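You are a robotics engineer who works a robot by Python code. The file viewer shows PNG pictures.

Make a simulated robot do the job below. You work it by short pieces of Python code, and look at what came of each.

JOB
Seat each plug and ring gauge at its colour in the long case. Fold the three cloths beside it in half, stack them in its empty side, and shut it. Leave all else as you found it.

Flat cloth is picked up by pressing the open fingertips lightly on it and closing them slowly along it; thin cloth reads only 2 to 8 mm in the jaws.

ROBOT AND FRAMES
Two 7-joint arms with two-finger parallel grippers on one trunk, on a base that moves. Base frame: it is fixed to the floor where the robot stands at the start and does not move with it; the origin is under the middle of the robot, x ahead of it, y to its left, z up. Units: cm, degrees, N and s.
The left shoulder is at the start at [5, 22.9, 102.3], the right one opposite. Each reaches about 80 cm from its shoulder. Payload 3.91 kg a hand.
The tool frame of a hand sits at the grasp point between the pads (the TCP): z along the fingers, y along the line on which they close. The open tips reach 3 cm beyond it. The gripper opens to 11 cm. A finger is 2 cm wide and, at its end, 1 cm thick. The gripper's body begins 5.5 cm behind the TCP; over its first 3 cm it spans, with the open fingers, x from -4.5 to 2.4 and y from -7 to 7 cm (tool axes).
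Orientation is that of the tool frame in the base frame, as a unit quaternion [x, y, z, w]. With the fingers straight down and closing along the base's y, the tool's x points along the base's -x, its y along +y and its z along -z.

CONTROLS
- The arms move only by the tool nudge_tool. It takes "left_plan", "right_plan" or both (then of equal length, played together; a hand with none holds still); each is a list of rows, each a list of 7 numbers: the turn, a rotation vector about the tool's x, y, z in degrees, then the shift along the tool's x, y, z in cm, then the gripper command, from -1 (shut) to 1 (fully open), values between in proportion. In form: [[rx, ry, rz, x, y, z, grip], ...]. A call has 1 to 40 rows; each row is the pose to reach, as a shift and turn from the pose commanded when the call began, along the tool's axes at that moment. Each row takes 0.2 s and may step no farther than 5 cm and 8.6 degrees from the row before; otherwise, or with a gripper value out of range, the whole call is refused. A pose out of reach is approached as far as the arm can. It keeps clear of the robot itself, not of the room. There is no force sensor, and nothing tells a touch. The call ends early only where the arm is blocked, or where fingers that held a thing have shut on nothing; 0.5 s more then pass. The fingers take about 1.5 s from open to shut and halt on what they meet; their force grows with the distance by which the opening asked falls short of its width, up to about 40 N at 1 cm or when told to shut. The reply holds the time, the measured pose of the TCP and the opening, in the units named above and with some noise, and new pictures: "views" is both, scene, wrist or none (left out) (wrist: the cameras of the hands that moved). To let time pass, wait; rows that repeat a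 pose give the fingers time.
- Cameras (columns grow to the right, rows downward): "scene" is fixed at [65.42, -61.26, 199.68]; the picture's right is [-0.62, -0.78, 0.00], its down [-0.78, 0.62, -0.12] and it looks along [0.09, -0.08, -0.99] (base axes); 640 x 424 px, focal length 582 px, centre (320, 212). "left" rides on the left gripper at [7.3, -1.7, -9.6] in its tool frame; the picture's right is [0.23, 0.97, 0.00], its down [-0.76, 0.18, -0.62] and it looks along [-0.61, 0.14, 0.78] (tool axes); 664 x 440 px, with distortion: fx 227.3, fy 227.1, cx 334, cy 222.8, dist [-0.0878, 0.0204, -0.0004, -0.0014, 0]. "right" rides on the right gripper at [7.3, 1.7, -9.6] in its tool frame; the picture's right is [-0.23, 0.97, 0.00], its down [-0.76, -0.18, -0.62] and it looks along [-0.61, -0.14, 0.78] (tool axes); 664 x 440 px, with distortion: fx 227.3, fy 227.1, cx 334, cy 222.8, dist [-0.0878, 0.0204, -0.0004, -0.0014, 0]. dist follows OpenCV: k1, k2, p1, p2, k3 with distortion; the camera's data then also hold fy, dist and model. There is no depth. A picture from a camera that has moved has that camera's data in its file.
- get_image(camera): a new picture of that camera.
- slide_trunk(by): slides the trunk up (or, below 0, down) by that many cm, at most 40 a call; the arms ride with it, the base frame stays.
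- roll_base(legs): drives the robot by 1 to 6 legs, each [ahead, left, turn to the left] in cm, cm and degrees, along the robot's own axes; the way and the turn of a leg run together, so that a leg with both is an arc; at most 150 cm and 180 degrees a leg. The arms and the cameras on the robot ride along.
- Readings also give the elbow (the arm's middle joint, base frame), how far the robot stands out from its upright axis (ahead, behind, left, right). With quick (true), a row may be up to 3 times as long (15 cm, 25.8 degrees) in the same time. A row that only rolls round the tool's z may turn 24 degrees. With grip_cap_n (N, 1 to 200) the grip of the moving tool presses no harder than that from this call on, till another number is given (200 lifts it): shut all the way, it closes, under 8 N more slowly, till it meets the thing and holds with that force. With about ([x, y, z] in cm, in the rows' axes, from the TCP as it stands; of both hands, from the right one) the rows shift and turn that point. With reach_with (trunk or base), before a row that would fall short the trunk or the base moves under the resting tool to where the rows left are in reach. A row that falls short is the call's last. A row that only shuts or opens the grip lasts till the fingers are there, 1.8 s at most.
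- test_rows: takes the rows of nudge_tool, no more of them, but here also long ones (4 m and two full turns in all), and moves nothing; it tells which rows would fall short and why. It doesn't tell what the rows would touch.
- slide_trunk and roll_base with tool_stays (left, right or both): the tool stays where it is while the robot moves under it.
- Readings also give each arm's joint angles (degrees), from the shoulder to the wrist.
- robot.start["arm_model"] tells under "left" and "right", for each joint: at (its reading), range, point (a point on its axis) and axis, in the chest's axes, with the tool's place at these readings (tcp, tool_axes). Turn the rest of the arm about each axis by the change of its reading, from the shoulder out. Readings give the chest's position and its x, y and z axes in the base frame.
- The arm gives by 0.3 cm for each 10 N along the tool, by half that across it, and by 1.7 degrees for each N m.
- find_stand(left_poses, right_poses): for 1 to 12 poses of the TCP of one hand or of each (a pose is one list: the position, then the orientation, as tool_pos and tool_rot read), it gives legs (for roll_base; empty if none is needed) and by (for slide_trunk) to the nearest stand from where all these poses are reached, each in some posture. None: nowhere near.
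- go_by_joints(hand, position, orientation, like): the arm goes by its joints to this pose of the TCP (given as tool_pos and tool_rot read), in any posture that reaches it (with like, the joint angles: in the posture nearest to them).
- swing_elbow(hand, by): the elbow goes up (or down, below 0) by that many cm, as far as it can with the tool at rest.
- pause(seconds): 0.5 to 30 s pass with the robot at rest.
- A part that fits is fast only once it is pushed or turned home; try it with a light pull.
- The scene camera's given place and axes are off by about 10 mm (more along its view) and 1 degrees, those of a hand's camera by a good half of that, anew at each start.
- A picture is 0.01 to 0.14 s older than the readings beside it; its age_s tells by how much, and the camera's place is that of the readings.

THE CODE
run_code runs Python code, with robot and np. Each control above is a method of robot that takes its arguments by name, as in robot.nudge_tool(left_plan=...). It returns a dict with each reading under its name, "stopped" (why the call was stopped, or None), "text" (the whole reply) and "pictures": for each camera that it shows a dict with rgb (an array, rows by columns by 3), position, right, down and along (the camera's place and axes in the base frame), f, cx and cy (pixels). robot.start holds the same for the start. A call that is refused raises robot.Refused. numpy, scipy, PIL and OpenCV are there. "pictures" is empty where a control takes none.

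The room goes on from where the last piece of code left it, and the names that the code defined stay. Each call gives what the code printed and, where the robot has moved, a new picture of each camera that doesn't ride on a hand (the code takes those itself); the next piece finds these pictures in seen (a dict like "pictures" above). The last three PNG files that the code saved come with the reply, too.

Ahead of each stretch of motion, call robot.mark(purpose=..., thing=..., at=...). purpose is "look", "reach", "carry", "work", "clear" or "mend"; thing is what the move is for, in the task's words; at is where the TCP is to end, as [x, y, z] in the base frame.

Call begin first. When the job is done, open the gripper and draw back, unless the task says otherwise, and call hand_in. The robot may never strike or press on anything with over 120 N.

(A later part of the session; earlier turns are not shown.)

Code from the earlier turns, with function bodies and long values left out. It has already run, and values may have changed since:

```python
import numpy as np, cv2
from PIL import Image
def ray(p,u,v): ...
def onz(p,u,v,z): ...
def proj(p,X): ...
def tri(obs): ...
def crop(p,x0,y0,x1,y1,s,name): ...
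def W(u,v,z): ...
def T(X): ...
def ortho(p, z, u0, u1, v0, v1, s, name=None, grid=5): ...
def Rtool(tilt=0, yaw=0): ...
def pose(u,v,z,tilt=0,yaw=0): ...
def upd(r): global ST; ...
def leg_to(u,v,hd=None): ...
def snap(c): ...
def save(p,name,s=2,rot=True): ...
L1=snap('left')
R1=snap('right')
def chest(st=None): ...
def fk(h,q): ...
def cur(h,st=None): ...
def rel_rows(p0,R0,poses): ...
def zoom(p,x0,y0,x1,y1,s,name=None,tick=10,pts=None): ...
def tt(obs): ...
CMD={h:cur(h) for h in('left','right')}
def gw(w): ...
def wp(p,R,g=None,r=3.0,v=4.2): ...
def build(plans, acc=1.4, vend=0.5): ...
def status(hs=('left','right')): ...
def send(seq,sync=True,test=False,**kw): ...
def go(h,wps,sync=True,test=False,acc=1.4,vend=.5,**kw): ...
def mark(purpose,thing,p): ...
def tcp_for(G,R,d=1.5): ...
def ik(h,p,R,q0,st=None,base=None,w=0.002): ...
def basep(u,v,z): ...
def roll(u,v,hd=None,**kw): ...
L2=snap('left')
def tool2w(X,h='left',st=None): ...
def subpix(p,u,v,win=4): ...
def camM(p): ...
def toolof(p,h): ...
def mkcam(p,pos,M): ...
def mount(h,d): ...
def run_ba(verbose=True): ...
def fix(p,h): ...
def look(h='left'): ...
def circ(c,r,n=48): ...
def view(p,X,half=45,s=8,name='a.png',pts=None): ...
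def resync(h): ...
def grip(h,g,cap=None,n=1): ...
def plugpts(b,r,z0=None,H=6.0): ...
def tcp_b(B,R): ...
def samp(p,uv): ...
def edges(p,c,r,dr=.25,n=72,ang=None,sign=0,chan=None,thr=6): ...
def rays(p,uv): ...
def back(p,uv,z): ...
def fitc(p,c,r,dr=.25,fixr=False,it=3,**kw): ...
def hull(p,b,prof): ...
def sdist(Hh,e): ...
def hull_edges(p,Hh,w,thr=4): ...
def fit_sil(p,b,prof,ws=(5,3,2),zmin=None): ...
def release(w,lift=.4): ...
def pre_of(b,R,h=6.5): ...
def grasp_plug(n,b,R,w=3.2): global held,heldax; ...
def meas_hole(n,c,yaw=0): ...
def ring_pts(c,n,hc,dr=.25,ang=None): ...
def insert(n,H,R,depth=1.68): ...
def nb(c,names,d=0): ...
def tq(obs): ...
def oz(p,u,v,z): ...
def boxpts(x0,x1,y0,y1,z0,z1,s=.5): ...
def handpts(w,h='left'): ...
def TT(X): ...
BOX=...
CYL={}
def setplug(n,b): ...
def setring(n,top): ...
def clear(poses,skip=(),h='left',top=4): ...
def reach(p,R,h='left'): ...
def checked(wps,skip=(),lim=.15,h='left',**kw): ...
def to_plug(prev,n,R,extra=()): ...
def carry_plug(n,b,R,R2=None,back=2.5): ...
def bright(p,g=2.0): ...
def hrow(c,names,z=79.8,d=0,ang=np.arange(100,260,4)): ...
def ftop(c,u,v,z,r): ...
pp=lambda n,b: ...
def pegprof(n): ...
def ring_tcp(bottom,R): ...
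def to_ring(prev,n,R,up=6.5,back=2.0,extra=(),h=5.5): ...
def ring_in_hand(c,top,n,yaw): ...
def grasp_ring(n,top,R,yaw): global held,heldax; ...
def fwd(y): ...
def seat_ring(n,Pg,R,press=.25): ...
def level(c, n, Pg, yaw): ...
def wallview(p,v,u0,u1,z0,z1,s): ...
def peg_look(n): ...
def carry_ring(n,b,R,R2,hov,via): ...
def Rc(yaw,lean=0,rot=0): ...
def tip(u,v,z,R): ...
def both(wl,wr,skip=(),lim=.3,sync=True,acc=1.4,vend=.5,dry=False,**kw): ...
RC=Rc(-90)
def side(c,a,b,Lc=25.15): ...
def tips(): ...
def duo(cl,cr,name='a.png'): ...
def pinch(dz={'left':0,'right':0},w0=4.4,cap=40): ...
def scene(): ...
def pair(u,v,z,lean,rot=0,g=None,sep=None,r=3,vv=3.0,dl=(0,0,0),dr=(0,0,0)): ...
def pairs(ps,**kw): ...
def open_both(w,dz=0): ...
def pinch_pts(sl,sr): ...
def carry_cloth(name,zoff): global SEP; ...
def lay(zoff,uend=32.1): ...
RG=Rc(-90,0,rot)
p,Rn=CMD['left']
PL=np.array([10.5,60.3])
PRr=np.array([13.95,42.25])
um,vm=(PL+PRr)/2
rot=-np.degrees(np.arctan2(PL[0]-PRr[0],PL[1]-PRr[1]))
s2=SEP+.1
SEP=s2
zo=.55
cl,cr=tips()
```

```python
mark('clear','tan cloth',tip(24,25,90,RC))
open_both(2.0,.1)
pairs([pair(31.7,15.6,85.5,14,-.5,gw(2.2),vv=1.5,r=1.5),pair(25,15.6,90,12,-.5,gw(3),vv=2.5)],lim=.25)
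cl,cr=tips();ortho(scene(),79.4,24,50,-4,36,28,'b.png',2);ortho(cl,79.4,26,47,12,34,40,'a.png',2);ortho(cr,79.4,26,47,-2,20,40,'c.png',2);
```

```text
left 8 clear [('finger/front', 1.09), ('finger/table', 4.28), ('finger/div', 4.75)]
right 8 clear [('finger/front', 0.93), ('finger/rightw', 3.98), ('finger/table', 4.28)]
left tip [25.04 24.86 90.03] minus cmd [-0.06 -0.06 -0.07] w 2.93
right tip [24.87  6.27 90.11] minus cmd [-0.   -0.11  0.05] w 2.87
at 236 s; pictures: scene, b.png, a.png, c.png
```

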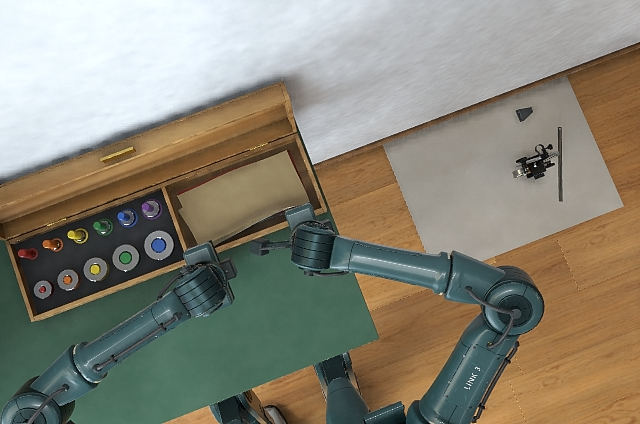

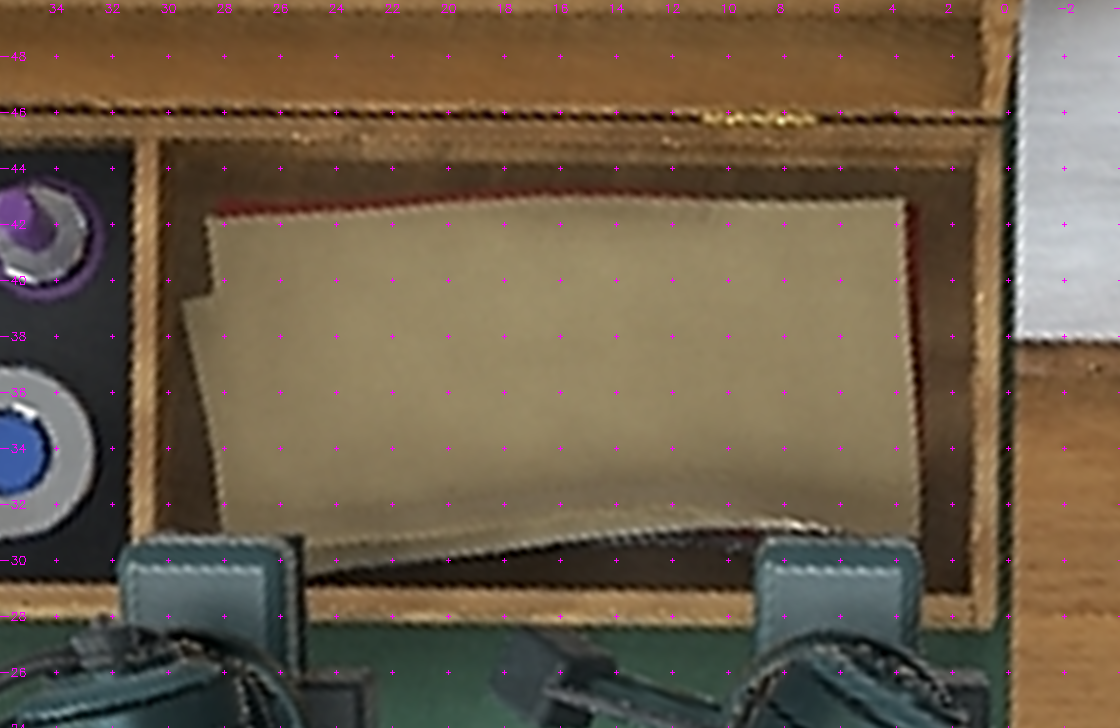

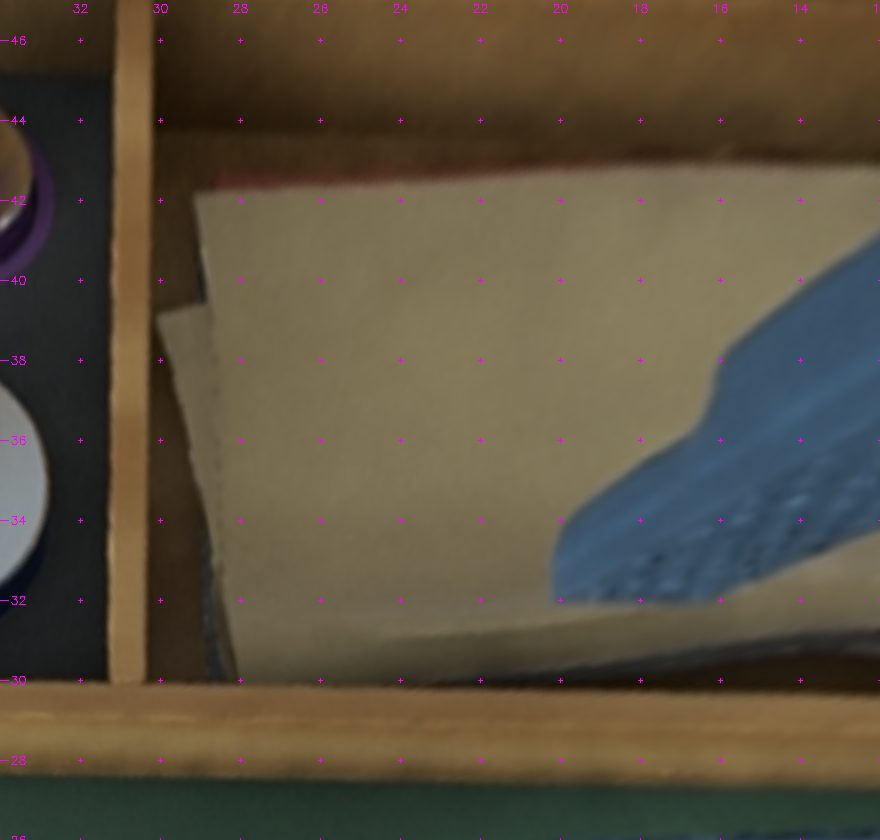

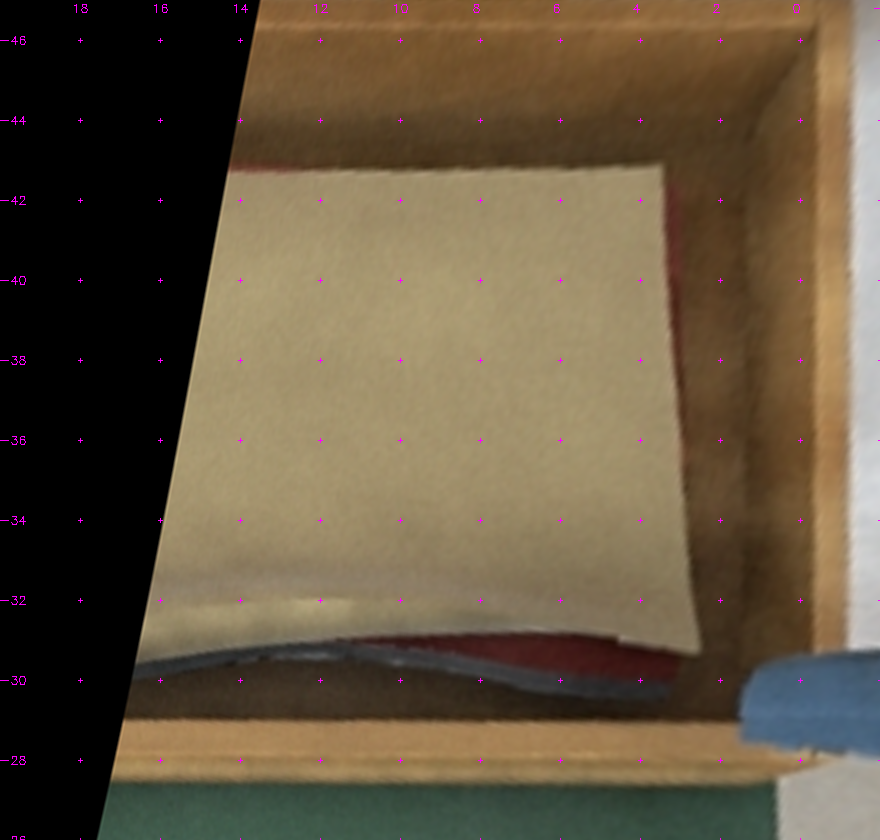

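```python
def stack_imgs(h,n=6):
    ps=[look(h) for _ in range(n)];q=dict(ps[0]);q['rgb']=np.mean([p['rgb'] for p in ps],0).astype('u1');return q
def stretch(a,lo=20,hi=170): return np.clip((a.astype('f4')-lo)*255/(hi-lo),0,255).astype('u1')
cl=stack_imgs('left');cr=stack_imgs('right')
Image.fromarray(stretch(zoom(cl,340,110,520,290,6))).save('a.png');Image.fromarray(stretch(zoom(cr,300,0,520,220,5),20,200)).save('b.png')
ps=[scene() for _ in range(6)];sc=dict(ps[0]);sc['rgb']=np.mean([p['rgb'] for p in ps],0).astype('u1')
Image.fromarray(stretch(zoom(sc,165,135,330,260,7),40,200)).save('c.png')
```

```text
at 236 s; pictures: a.png, b.png, c.png
```

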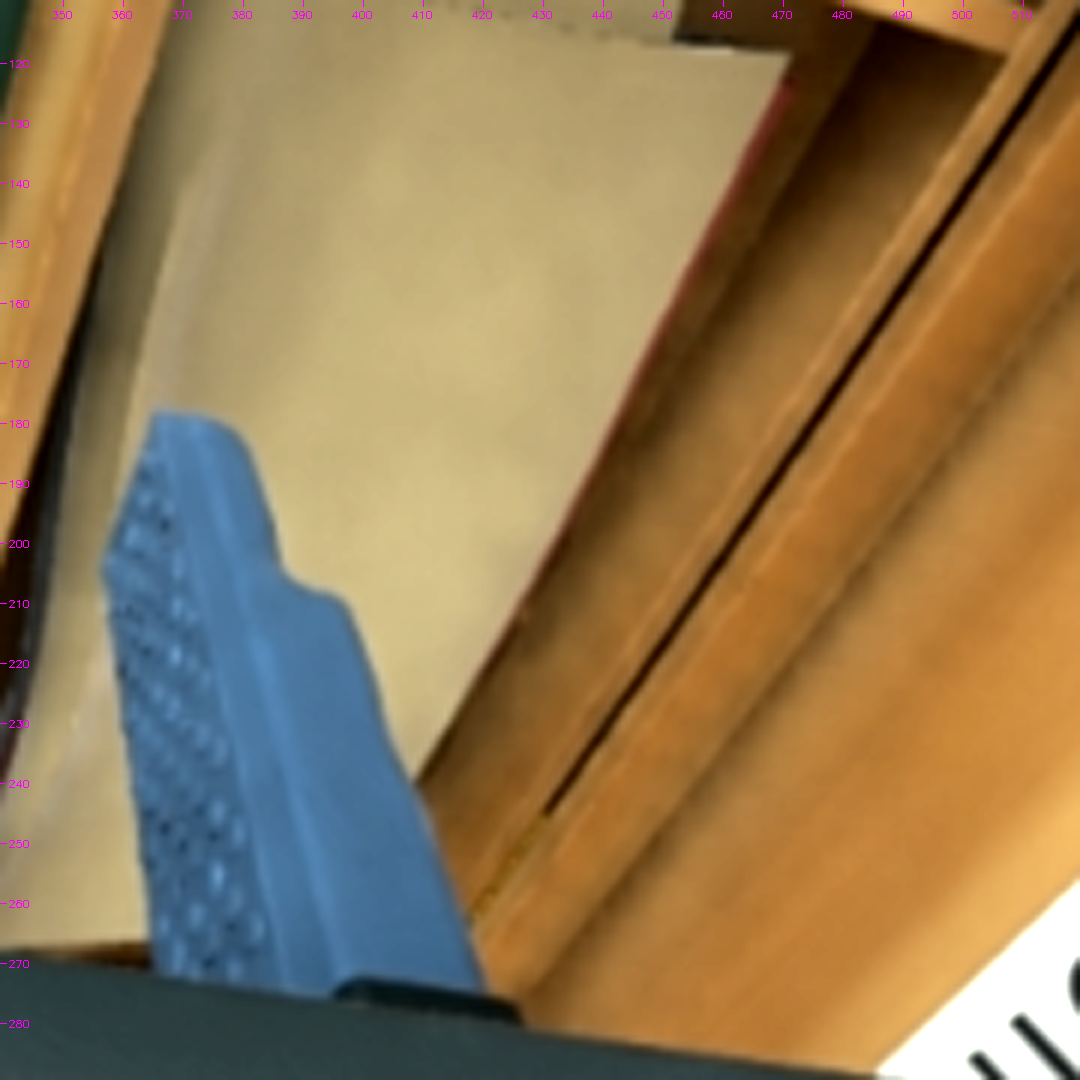

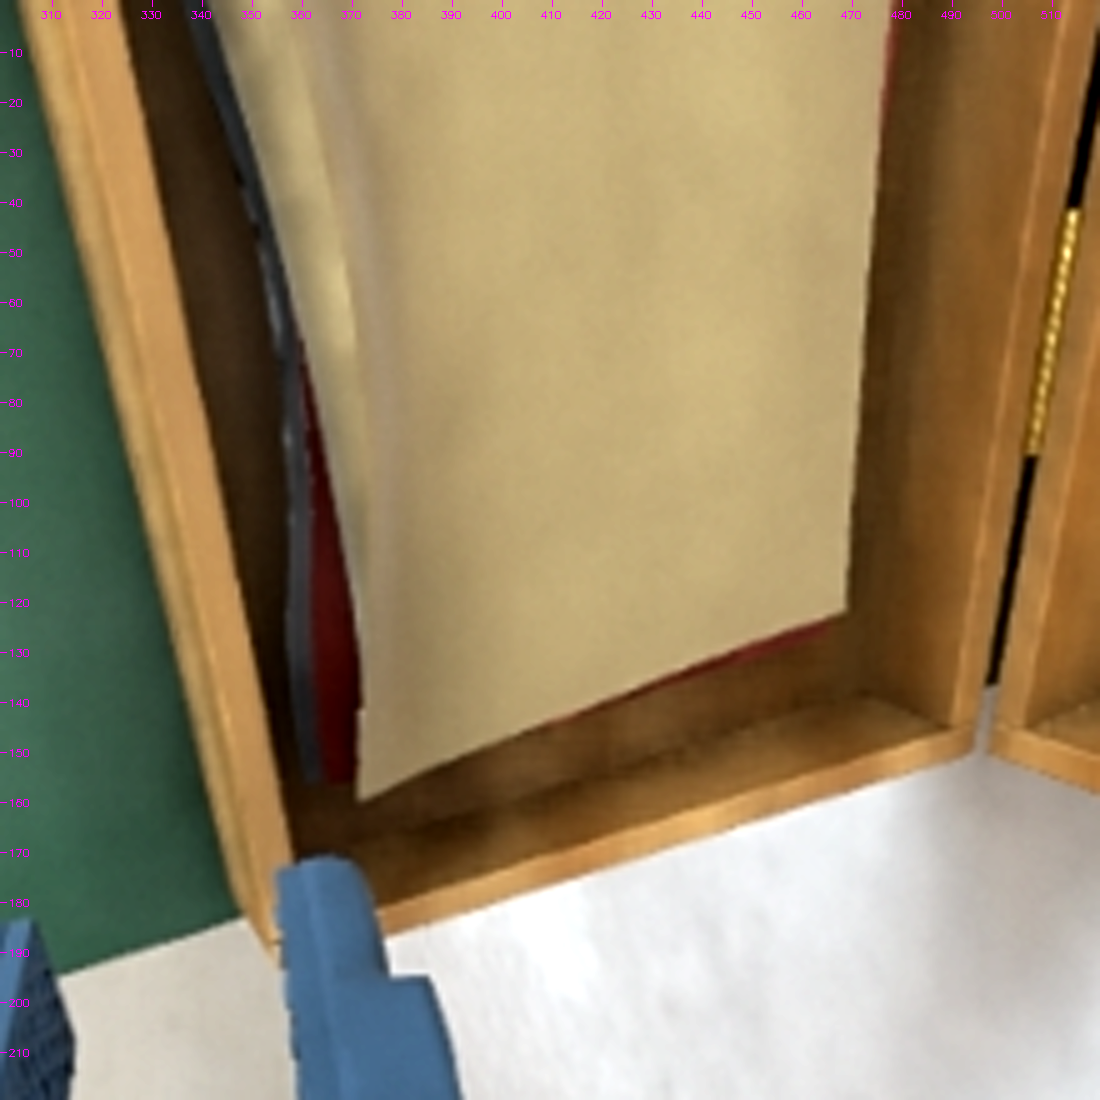

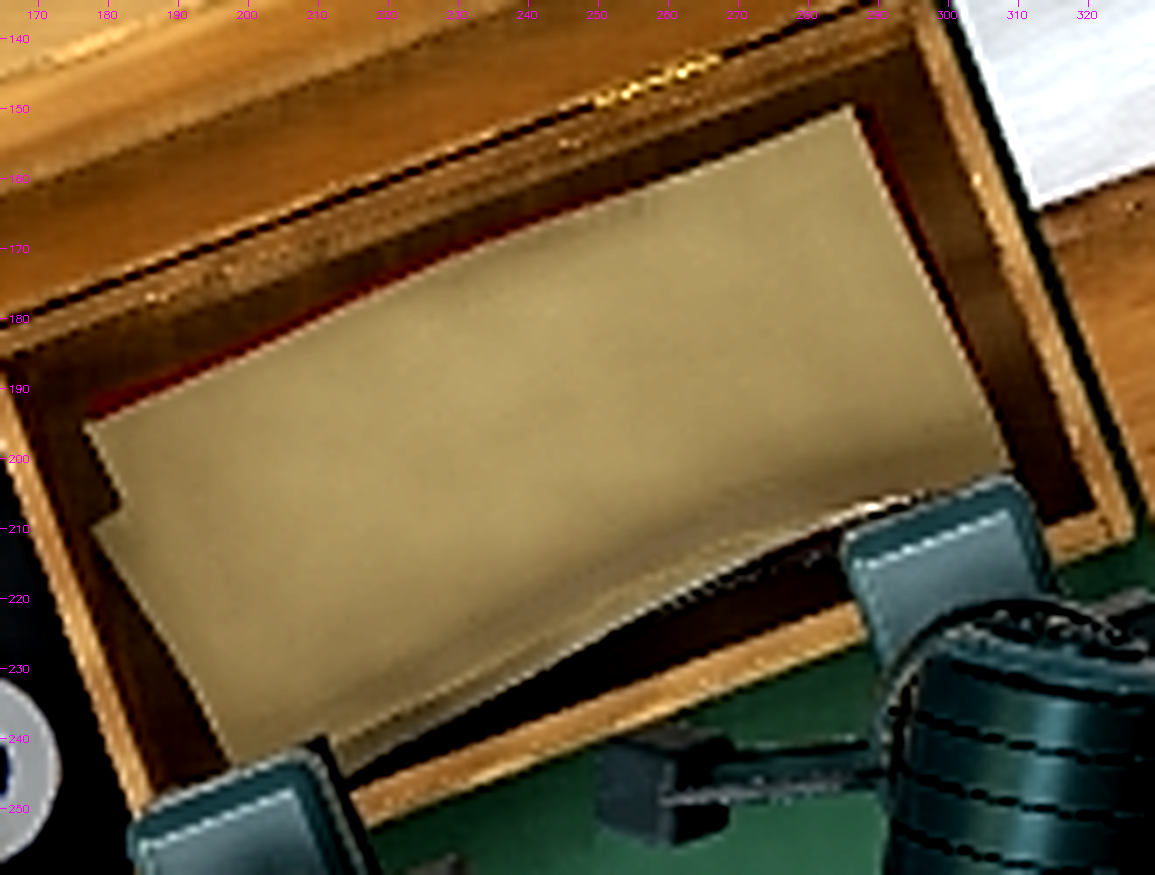

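```python
import inspect
pl=look('left'); pr=look('right'); ps=scene()
save(pl,'l.png'); save(pr,'r.png'); save(ps,'s.png')
print(status())
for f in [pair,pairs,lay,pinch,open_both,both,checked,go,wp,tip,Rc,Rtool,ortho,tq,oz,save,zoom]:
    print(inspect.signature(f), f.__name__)
```

```text
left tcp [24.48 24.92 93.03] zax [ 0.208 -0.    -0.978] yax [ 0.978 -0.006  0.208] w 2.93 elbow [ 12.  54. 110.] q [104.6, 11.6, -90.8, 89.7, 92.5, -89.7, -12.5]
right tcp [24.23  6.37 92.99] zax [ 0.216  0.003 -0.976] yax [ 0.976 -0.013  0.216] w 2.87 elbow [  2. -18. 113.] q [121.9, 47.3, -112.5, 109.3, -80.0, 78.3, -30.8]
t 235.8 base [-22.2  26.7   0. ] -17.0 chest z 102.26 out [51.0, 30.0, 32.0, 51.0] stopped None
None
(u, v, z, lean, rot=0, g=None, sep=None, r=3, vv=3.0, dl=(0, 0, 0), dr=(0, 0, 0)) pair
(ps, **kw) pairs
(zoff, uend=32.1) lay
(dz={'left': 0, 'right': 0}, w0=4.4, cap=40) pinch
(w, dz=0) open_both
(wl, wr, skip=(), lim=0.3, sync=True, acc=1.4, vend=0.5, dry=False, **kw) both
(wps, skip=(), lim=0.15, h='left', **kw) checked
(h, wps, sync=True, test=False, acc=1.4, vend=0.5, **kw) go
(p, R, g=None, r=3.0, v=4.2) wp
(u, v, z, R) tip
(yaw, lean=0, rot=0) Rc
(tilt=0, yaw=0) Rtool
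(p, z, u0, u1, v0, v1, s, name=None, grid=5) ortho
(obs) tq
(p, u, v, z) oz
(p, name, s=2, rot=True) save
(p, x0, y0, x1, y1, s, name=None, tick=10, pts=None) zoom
at 236 s; pictures: l.png, r.png, s.png
```

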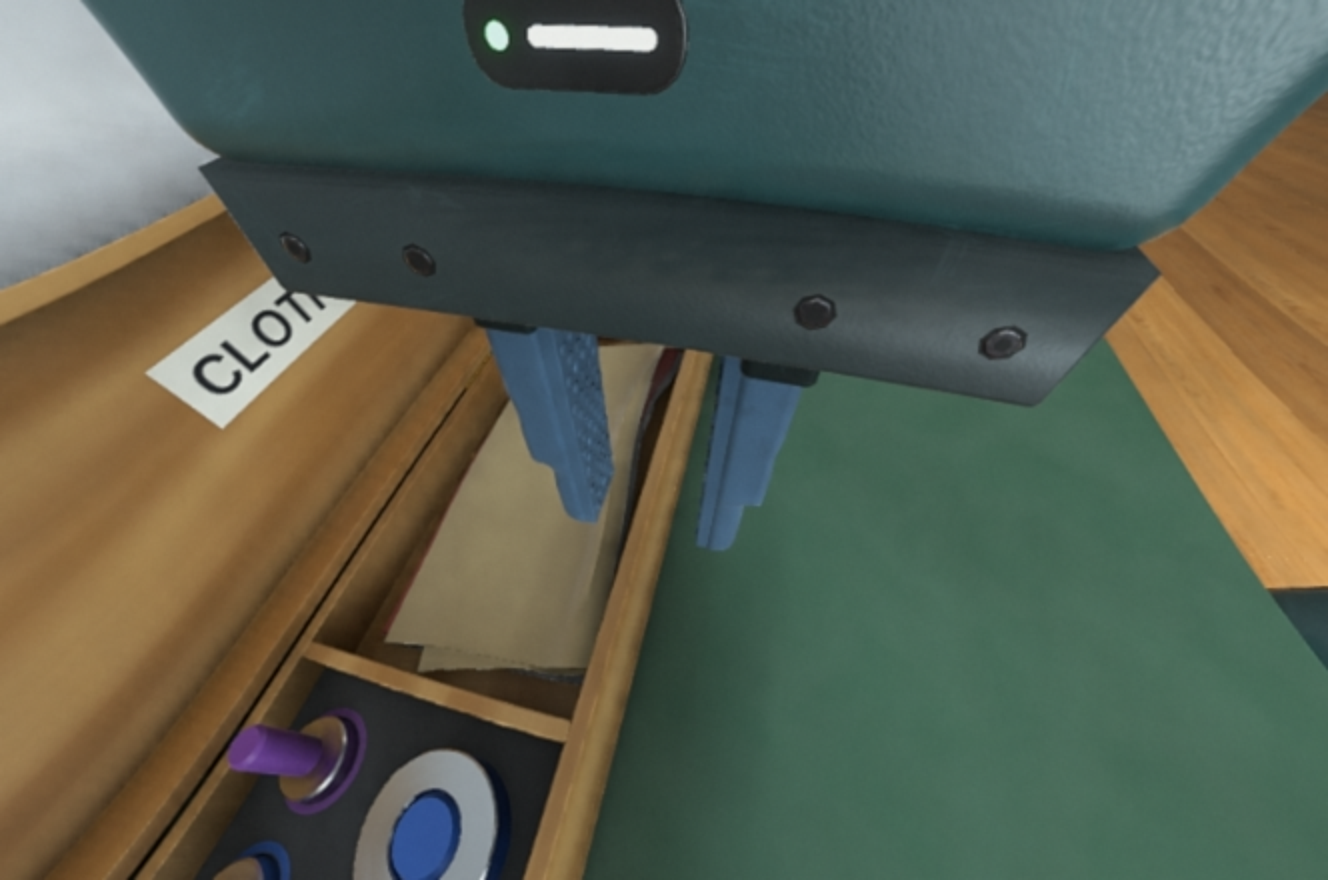

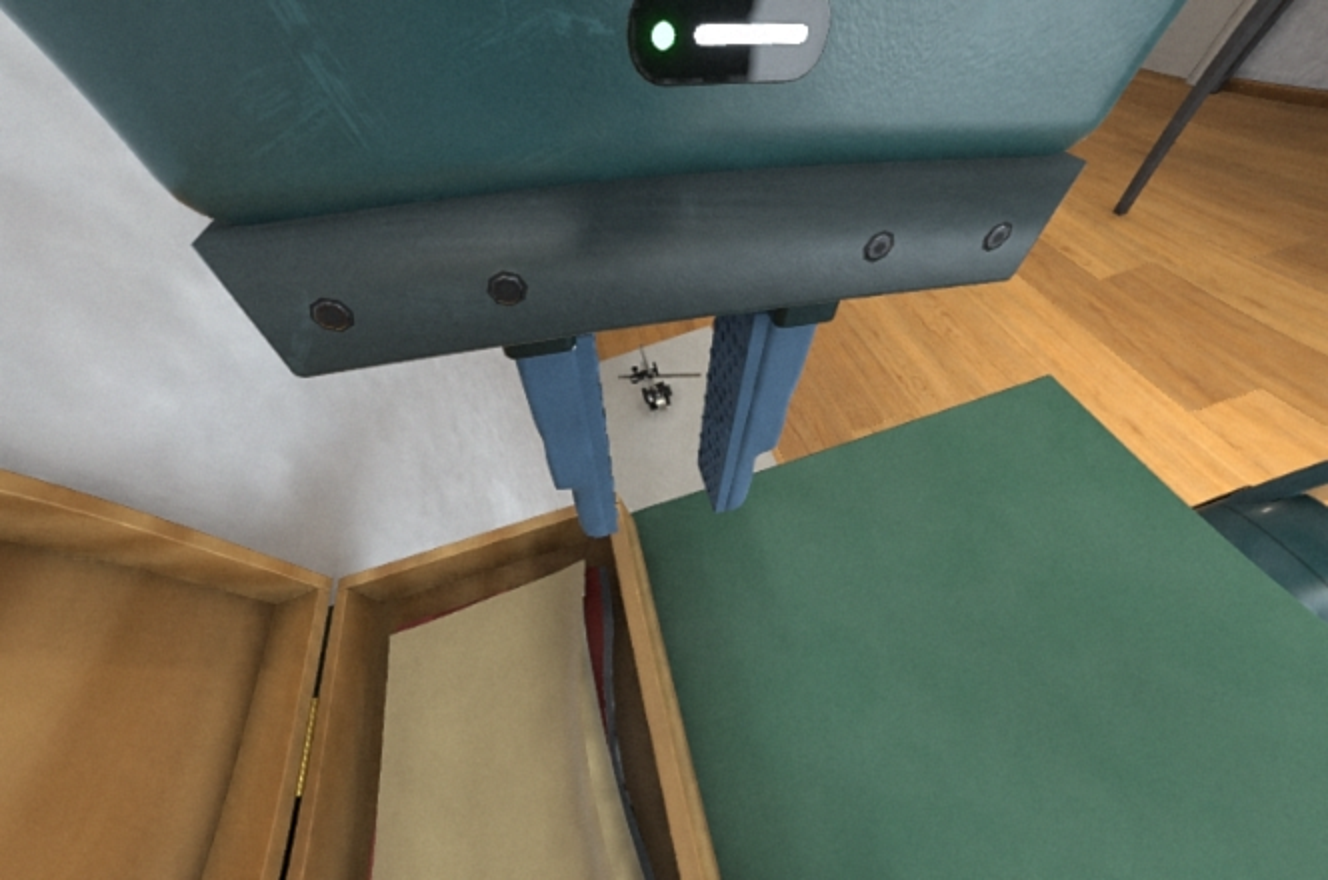

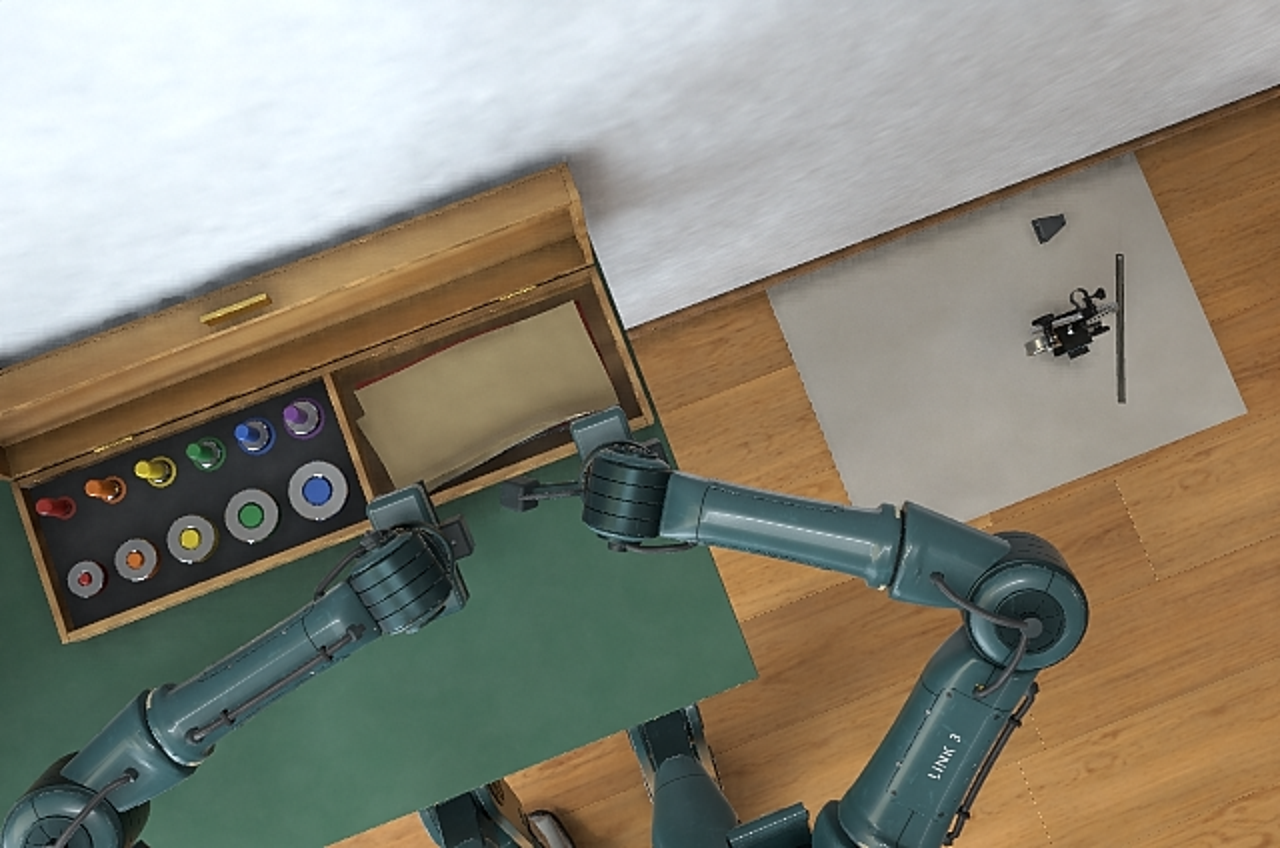

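```python
a=ortho(ps,79.8,26,47,-1,33,30,'o_s.png')
b=ortho(pl,79.8,26,47,10,33,40,'o_l.png')
c=ortho(pr,79.8,26,47,-1,22,40,'o_r.png')
```

```text
at 236 s; pictures: o_s.png, o_l.png, o_r.png
```

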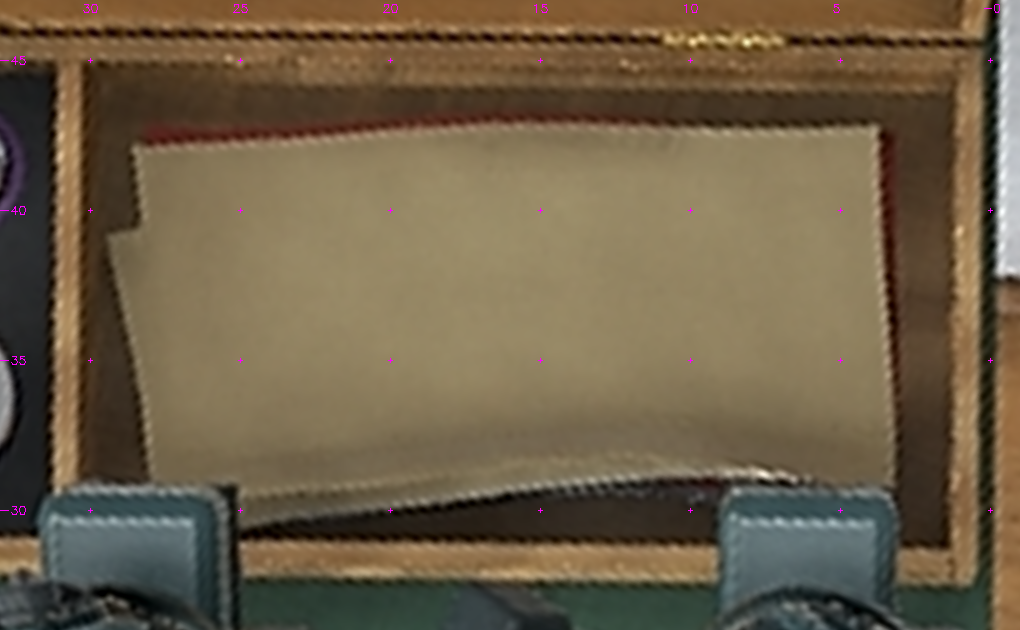

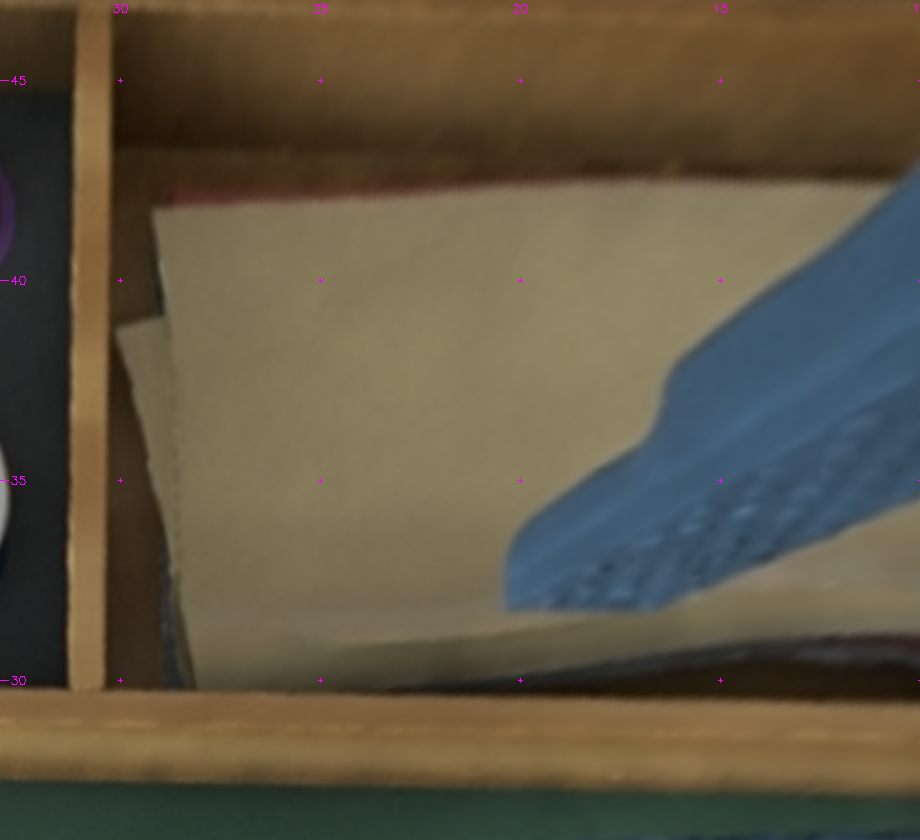

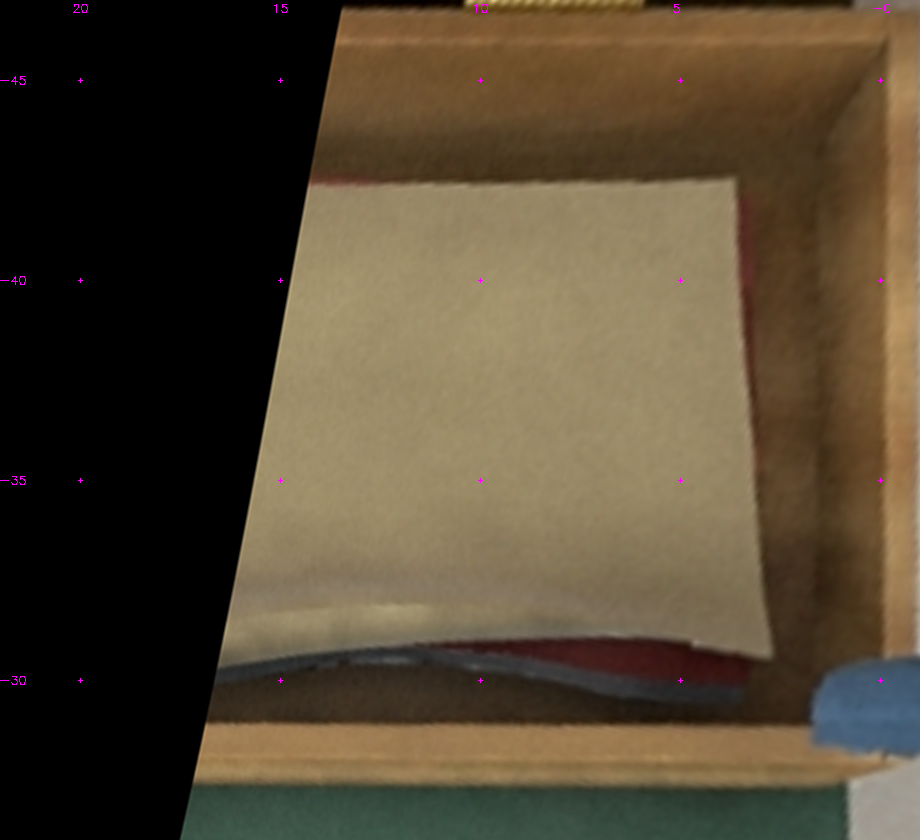

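```python
zoom(ps,85,130,150,180,16,'z1.png')
zoom(ps,255,70,335,220,7,'z2.png')
print(BOX); print(CYL)
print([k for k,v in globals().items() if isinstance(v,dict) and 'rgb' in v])
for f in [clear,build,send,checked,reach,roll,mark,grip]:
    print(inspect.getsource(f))
```

```text
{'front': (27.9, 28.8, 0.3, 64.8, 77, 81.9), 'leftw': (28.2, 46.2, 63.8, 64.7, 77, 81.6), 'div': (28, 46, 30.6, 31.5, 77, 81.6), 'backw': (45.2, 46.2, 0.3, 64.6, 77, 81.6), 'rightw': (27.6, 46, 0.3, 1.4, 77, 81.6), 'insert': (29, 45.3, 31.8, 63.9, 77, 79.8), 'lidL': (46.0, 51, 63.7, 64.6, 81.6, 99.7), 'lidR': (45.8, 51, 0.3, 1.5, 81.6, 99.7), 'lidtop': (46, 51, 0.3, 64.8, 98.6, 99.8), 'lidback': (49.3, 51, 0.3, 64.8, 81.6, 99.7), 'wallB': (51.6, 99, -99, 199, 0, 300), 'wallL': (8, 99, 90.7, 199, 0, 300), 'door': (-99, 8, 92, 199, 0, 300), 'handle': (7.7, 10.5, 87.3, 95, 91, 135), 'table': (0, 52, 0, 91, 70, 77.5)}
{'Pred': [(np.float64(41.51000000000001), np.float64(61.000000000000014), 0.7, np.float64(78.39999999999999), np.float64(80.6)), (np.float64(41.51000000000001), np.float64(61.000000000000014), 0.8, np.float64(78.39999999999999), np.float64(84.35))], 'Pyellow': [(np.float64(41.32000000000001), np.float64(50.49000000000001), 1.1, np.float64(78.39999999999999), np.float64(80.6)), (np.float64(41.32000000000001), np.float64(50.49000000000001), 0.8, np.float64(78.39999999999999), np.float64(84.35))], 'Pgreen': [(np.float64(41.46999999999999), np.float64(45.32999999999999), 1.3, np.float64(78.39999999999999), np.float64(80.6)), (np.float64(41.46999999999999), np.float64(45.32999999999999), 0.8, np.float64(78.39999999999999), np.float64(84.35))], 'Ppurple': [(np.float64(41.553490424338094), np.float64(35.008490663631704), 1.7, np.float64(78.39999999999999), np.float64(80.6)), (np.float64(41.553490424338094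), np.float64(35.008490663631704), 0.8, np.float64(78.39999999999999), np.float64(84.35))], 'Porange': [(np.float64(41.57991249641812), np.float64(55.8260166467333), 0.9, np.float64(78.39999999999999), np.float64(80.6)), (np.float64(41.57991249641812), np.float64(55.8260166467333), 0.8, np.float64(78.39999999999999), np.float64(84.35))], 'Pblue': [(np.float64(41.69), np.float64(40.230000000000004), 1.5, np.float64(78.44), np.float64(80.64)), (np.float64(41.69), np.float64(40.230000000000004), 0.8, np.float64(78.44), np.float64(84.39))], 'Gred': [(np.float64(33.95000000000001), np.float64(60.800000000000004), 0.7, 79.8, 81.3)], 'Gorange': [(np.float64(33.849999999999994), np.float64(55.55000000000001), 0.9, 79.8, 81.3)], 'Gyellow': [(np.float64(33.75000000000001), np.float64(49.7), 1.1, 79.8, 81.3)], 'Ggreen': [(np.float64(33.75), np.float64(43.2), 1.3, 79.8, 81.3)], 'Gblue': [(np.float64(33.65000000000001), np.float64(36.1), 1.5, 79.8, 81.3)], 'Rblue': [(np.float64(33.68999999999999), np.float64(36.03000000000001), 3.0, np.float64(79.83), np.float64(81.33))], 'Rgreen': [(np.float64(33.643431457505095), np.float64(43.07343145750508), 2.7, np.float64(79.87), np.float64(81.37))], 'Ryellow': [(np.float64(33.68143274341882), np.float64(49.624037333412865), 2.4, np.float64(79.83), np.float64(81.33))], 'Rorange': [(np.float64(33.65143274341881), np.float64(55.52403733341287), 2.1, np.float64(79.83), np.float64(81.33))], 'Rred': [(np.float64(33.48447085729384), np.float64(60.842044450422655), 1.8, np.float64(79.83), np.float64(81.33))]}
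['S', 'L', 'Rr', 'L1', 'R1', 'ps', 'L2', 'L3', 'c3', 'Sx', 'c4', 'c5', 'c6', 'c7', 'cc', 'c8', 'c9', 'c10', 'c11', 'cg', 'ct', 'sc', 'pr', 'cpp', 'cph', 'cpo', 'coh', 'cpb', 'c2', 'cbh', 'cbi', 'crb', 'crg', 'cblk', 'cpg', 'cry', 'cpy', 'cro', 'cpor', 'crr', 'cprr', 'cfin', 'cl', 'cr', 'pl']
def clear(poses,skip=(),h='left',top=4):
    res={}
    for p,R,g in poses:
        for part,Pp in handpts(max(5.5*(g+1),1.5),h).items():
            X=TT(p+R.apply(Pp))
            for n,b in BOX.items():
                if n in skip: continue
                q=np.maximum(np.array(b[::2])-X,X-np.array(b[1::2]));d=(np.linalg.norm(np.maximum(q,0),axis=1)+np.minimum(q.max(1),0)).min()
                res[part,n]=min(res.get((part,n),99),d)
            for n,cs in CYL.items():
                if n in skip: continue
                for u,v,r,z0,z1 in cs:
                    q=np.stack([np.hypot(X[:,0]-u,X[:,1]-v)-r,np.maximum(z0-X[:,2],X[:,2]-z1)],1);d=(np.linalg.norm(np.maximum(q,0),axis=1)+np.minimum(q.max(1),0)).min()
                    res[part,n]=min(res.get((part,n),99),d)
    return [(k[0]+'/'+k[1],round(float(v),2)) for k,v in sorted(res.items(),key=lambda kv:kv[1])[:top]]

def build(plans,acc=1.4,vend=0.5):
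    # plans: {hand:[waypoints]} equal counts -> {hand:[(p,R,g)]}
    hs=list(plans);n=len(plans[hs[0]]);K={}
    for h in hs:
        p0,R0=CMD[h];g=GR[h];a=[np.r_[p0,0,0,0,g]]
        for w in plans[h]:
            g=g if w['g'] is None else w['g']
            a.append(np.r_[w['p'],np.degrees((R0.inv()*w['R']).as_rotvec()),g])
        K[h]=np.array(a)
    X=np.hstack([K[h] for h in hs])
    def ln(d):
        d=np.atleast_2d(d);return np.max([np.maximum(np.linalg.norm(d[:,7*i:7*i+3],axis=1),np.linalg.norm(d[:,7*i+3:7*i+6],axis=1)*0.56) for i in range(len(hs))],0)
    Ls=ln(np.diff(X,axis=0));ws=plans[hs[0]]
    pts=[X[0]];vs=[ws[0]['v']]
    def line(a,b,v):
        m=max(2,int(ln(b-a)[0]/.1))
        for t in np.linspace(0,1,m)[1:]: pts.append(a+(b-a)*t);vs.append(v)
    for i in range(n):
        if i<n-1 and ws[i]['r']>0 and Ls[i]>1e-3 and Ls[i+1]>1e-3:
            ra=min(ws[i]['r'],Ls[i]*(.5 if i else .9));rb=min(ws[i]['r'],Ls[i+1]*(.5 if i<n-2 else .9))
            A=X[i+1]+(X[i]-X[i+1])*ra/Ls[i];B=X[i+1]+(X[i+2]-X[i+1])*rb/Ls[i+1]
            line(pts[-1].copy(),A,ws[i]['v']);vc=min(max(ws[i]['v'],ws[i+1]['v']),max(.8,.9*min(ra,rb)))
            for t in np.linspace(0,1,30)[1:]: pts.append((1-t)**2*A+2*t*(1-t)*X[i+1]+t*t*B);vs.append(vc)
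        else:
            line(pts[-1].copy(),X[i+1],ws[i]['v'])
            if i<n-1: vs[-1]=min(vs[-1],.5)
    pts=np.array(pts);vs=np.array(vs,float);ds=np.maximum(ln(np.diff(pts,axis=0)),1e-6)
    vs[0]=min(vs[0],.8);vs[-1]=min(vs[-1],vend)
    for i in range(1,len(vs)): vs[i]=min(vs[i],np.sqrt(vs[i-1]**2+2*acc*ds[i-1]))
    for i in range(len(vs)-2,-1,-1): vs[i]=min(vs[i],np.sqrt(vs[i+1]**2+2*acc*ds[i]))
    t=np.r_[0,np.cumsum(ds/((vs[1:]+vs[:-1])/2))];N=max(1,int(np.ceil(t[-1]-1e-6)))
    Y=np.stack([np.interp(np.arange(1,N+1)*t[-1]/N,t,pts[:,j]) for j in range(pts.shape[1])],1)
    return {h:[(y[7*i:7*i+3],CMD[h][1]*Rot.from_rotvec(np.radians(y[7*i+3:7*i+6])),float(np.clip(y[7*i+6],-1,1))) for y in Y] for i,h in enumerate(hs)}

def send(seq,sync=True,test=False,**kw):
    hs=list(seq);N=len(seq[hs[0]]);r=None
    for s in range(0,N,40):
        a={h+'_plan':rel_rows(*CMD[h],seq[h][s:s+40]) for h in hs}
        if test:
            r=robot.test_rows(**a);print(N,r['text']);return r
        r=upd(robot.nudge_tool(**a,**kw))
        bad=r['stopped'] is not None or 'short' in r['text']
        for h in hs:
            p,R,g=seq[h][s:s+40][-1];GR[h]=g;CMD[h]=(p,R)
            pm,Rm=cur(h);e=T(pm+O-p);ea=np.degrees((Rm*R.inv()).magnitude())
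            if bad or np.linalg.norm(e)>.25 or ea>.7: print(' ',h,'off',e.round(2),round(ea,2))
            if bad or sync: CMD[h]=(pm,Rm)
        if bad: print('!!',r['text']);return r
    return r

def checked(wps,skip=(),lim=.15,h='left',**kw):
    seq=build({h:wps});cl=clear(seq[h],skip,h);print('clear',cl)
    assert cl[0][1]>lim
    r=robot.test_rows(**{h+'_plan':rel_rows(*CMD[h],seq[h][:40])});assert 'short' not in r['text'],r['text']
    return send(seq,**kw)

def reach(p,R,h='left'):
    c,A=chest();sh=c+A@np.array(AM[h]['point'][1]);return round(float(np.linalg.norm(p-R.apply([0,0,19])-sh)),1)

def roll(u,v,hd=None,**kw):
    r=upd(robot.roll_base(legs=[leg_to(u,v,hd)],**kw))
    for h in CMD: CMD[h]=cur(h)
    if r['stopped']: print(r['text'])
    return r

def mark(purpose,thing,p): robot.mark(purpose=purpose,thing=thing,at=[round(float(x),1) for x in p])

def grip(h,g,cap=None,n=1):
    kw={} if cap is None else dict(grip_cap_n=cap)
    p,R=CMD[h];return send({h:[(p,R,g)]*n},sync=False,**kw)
at 236 s; pictures: z1.png, z2.png
```

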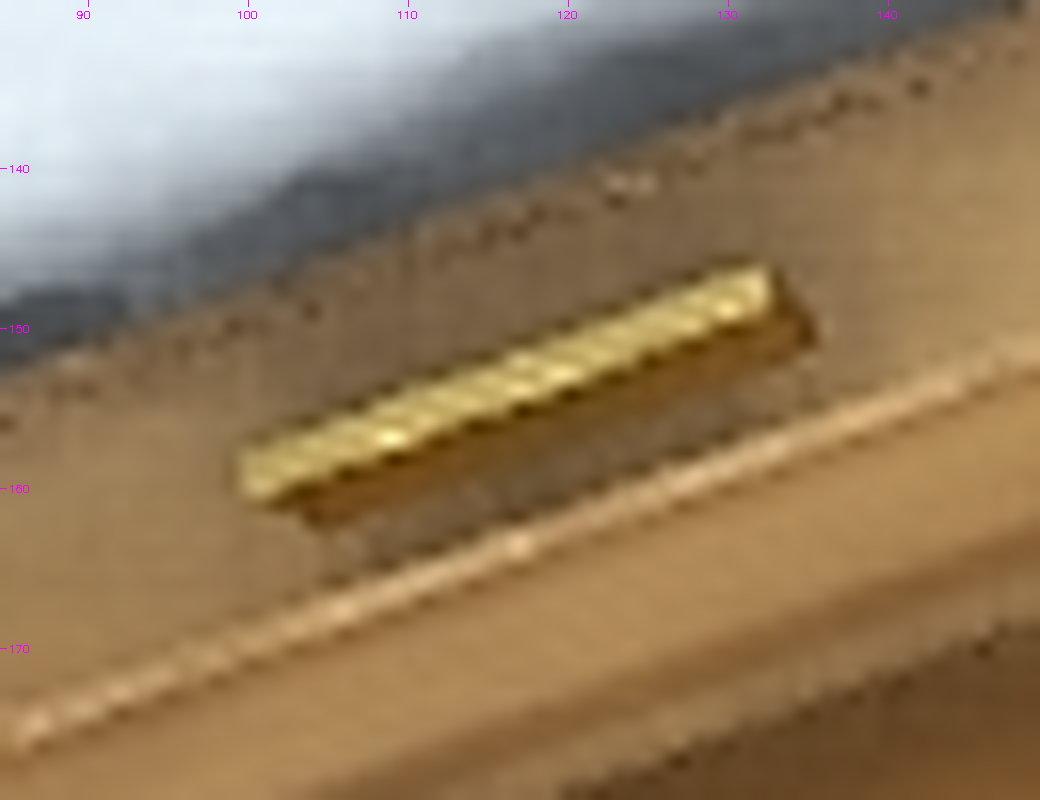

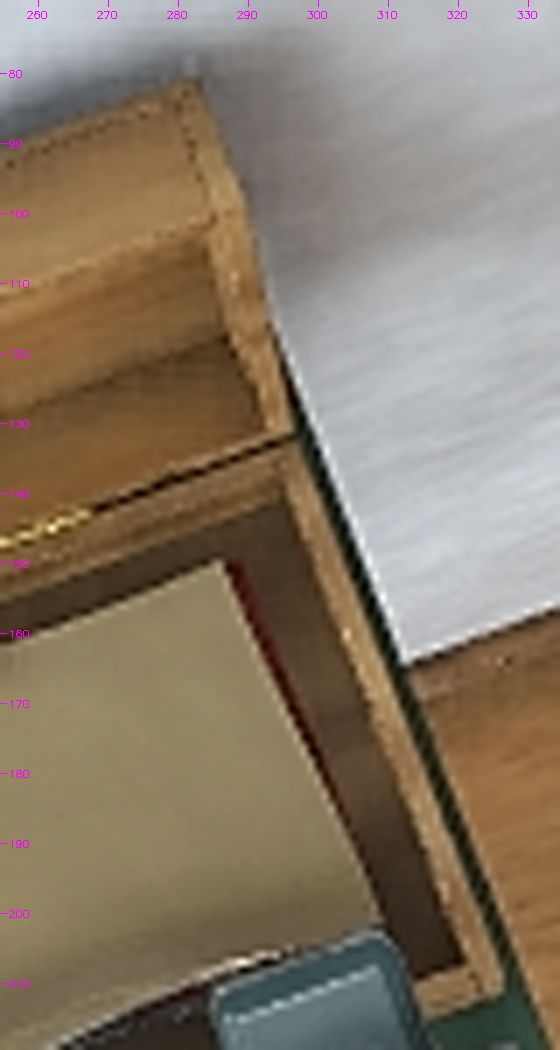

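```python
names=[k for k,v in list(globals().items()) if isinstance(v,dict) and 'rgb' in v]
for k in names:
    p=globals()[k]
    try:
        x=proj(p,W(48,32.5,101)); d=(W(48,32.5,101)-np.array(p['position']))@np.array(p['along'])
        print(k,p['rgb'].shape[:2],np.round(x,0),round(float(d),1),T(np.array(p['position'])).round(1))
    except Exception as e: print(k,e)
for nm,(x,y) in dict(topL=(100,159.3),topR=(132,147.5),baseL=(104.3,162.6),baseR=(135.8,150.8),rim=(117,163.6),back=(112,143.6)).items():
    print(nm,[T(onz(ps,x,y,z)).round(2) for z in (99.7,102)])
```

```text
S (424, 640) [[116. 160.]] 100.5 [ 15.6   7.4 199.7]
L (440, 664) [[ 87. 346.]] 52.4 [-32.5  58.  123.1]
Rr (440, 664) [[344. 407.]] 60.3 [-29.4  24.1 116.6]
L1 (440, 664) [[212. 302.]] 39.3 [  8.6  45.7 123.1]
R1 (440, 664) [[505. 350.]] 37.3 [  1.5  12.5 116.6]
ps (424, 640) [[114. 156.]] 101.2 [ 15.6   7.3 200.6]
L2 (440, 664) [[272. 329.]] 45.3 [  1.2  34.9 123.2]
L3 (440, 664) [[128. 375.]] 37.7 [-5.5 58.6 96.7]
c3 (440, 664) [[129. 373.]] 37.6 [-5.  58.7 96.7]
Sx (424, 640) [[114. 156.]] 101.2 [ 15.6   7.3 200.6]
c4 (440, 664) [[100. 422.]] 33.2 [-4.2 58.5 90. ]
c5 (440, 664) [[ 99. 421.]] 33.1 [-4.2 58.6 90. ]
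c6 (440, 664) [[-73. 396.]] 17.3 [19.8 58.5 96.9]
c7 (440, 664) [[-2827.  1039.]] 8.1 [30.9 58.7 96.9]
cc (440, 664) [[-30647.   4385.]] 7.3 [30.1 72.5 96.1]
c8 (440, 664) [[-31410.  10725.]] 5.3 [31.8 59.3 93.3]
c9 (440, 664) [[-73204.  28474.]] 4.6 [31.8 59.3 91.6]
c10 (440, 664) [[-112258.   45600.]] 4.2 [31.8 59.3 90.9]
c11 (440, 664) [[ 87. 373.]] 28.8 [ 5.9 58.3 96.5]
cg (440, 664) [[-244.  729.]] 7.7 [31.6 43.6 93.4]
ct (440, 664) [[-11221. -82195.]] 21.2 [-58.1  46.9  -9.5]
sc (424, 640) [[114. 156.]] 101.2 [ 15.6   7.3 200.6]
pr (440, 664) [[-426. 1184.]] -9.8 [ 24.   13.6 102.7]
cpp (440, 664) [[-30647.   4385.]] 7.3 [30.1 72.5 96.1]
cph (440, 664) [[229. 544.]] 9.7 [31.2 33.2 92.8]
cpo (440, 664) [[-99183.  13214.]] 4.9 [34.3 66.  95.9]
coh (440, 664) [[-2489.  1476.]] 7.5 [31.1 54.1 92.6]
cpb (440, 664) [[659. 268.]] -24.5 [38.1 77.1 93.5]
c2 (440, 664) [[645. 219.]] -26.4 [37.9 77.4 87. ]
cbh (440, 664) [[169. 442.]] 13.3 [29.6 38.4 90.5]
cbi (440, 664) [[151. 489.]] 12.4 [29.9 38.6 88.3]
crb (440, 664) [[1145.  341.]] -16.3 [32.1 75.1 93.5]
crg (440, 664) [[759. 325.]] -22.1 [25.2 75.4 93.5]
cblk (440, 664) [[697. 274.]] -24.7 [25.1 75.3 88.6]
cpg (440, 664) [[-1240.   766.]] 6.1 [28. 35. 98.]
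cry (440, 664) [[14453543. -1518775.]] -2.0 [36.  70.1 92.7]
cpy (440, 664) [[-5.25371486e+08  9.36701370e+07]] 0.5 [28.2 40.3 96.2]
cro (440, 664) [[701. 302.]] -19.0 [28.  65.3 93.5]
cpor (440, 664) [[13322.   249.]] -4.8 [28.8 46.9 96.5]
crr (440, 664) [[432. 333.]] -24.6 [38.5 59.7 94.1]
cprr (440, 664) [[540. 346.]] -16.0 [33.  51.5 97.1]
cfin (440, 664) [[-64081094.   -636415.]] 1.2 [ 21.1  48.5 101.1]
cl (440, 664) [[2071.  221.]] 8.0 [ 20.9  31.7 101.9]
cr (440, 664) [[-426. 1184.]] -9.8 [ 24.   13.6 102.7]
pl (440, 664) [[2071.  221.]] 8.0 [ 20.9  31.7 101.9]
topL [array([48.7 , 35.36, 99.7 ]), array([ 47.95,  34.72, 102.  ])]
topR [array([48.63, 29.43, 99.7 ]), array([ 47.88,  28.92, 102.  ])]
baseL [array([47.87, 34.85, 99.7 ]), array([ 47.13,  34.22, 102.  ])]
baseR [array([47.83, 29.  , 99.7 ]), array([ 47.09,  28.51, 102.  ])]
rim [array([46.88, 32.84, 99.7 ]), array([ 46.17,  32.26, 102.  ])]
back [array([50.58, 32.47, 99.7 ]), array([ 49.79,  31.89, 102.  ])]
at 236 s; pictures: none, as the robot has not moved
```

```python
zoom(L1,185,280,245,325,16,'z1.png')
zoom(L2,240,305,305,350,16,'z2.png')
zoom(R1,470,325,540,375,14,'z3.png')
```

```text
at 236 s; pictures: z1.png, z2.png, z3.png
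```

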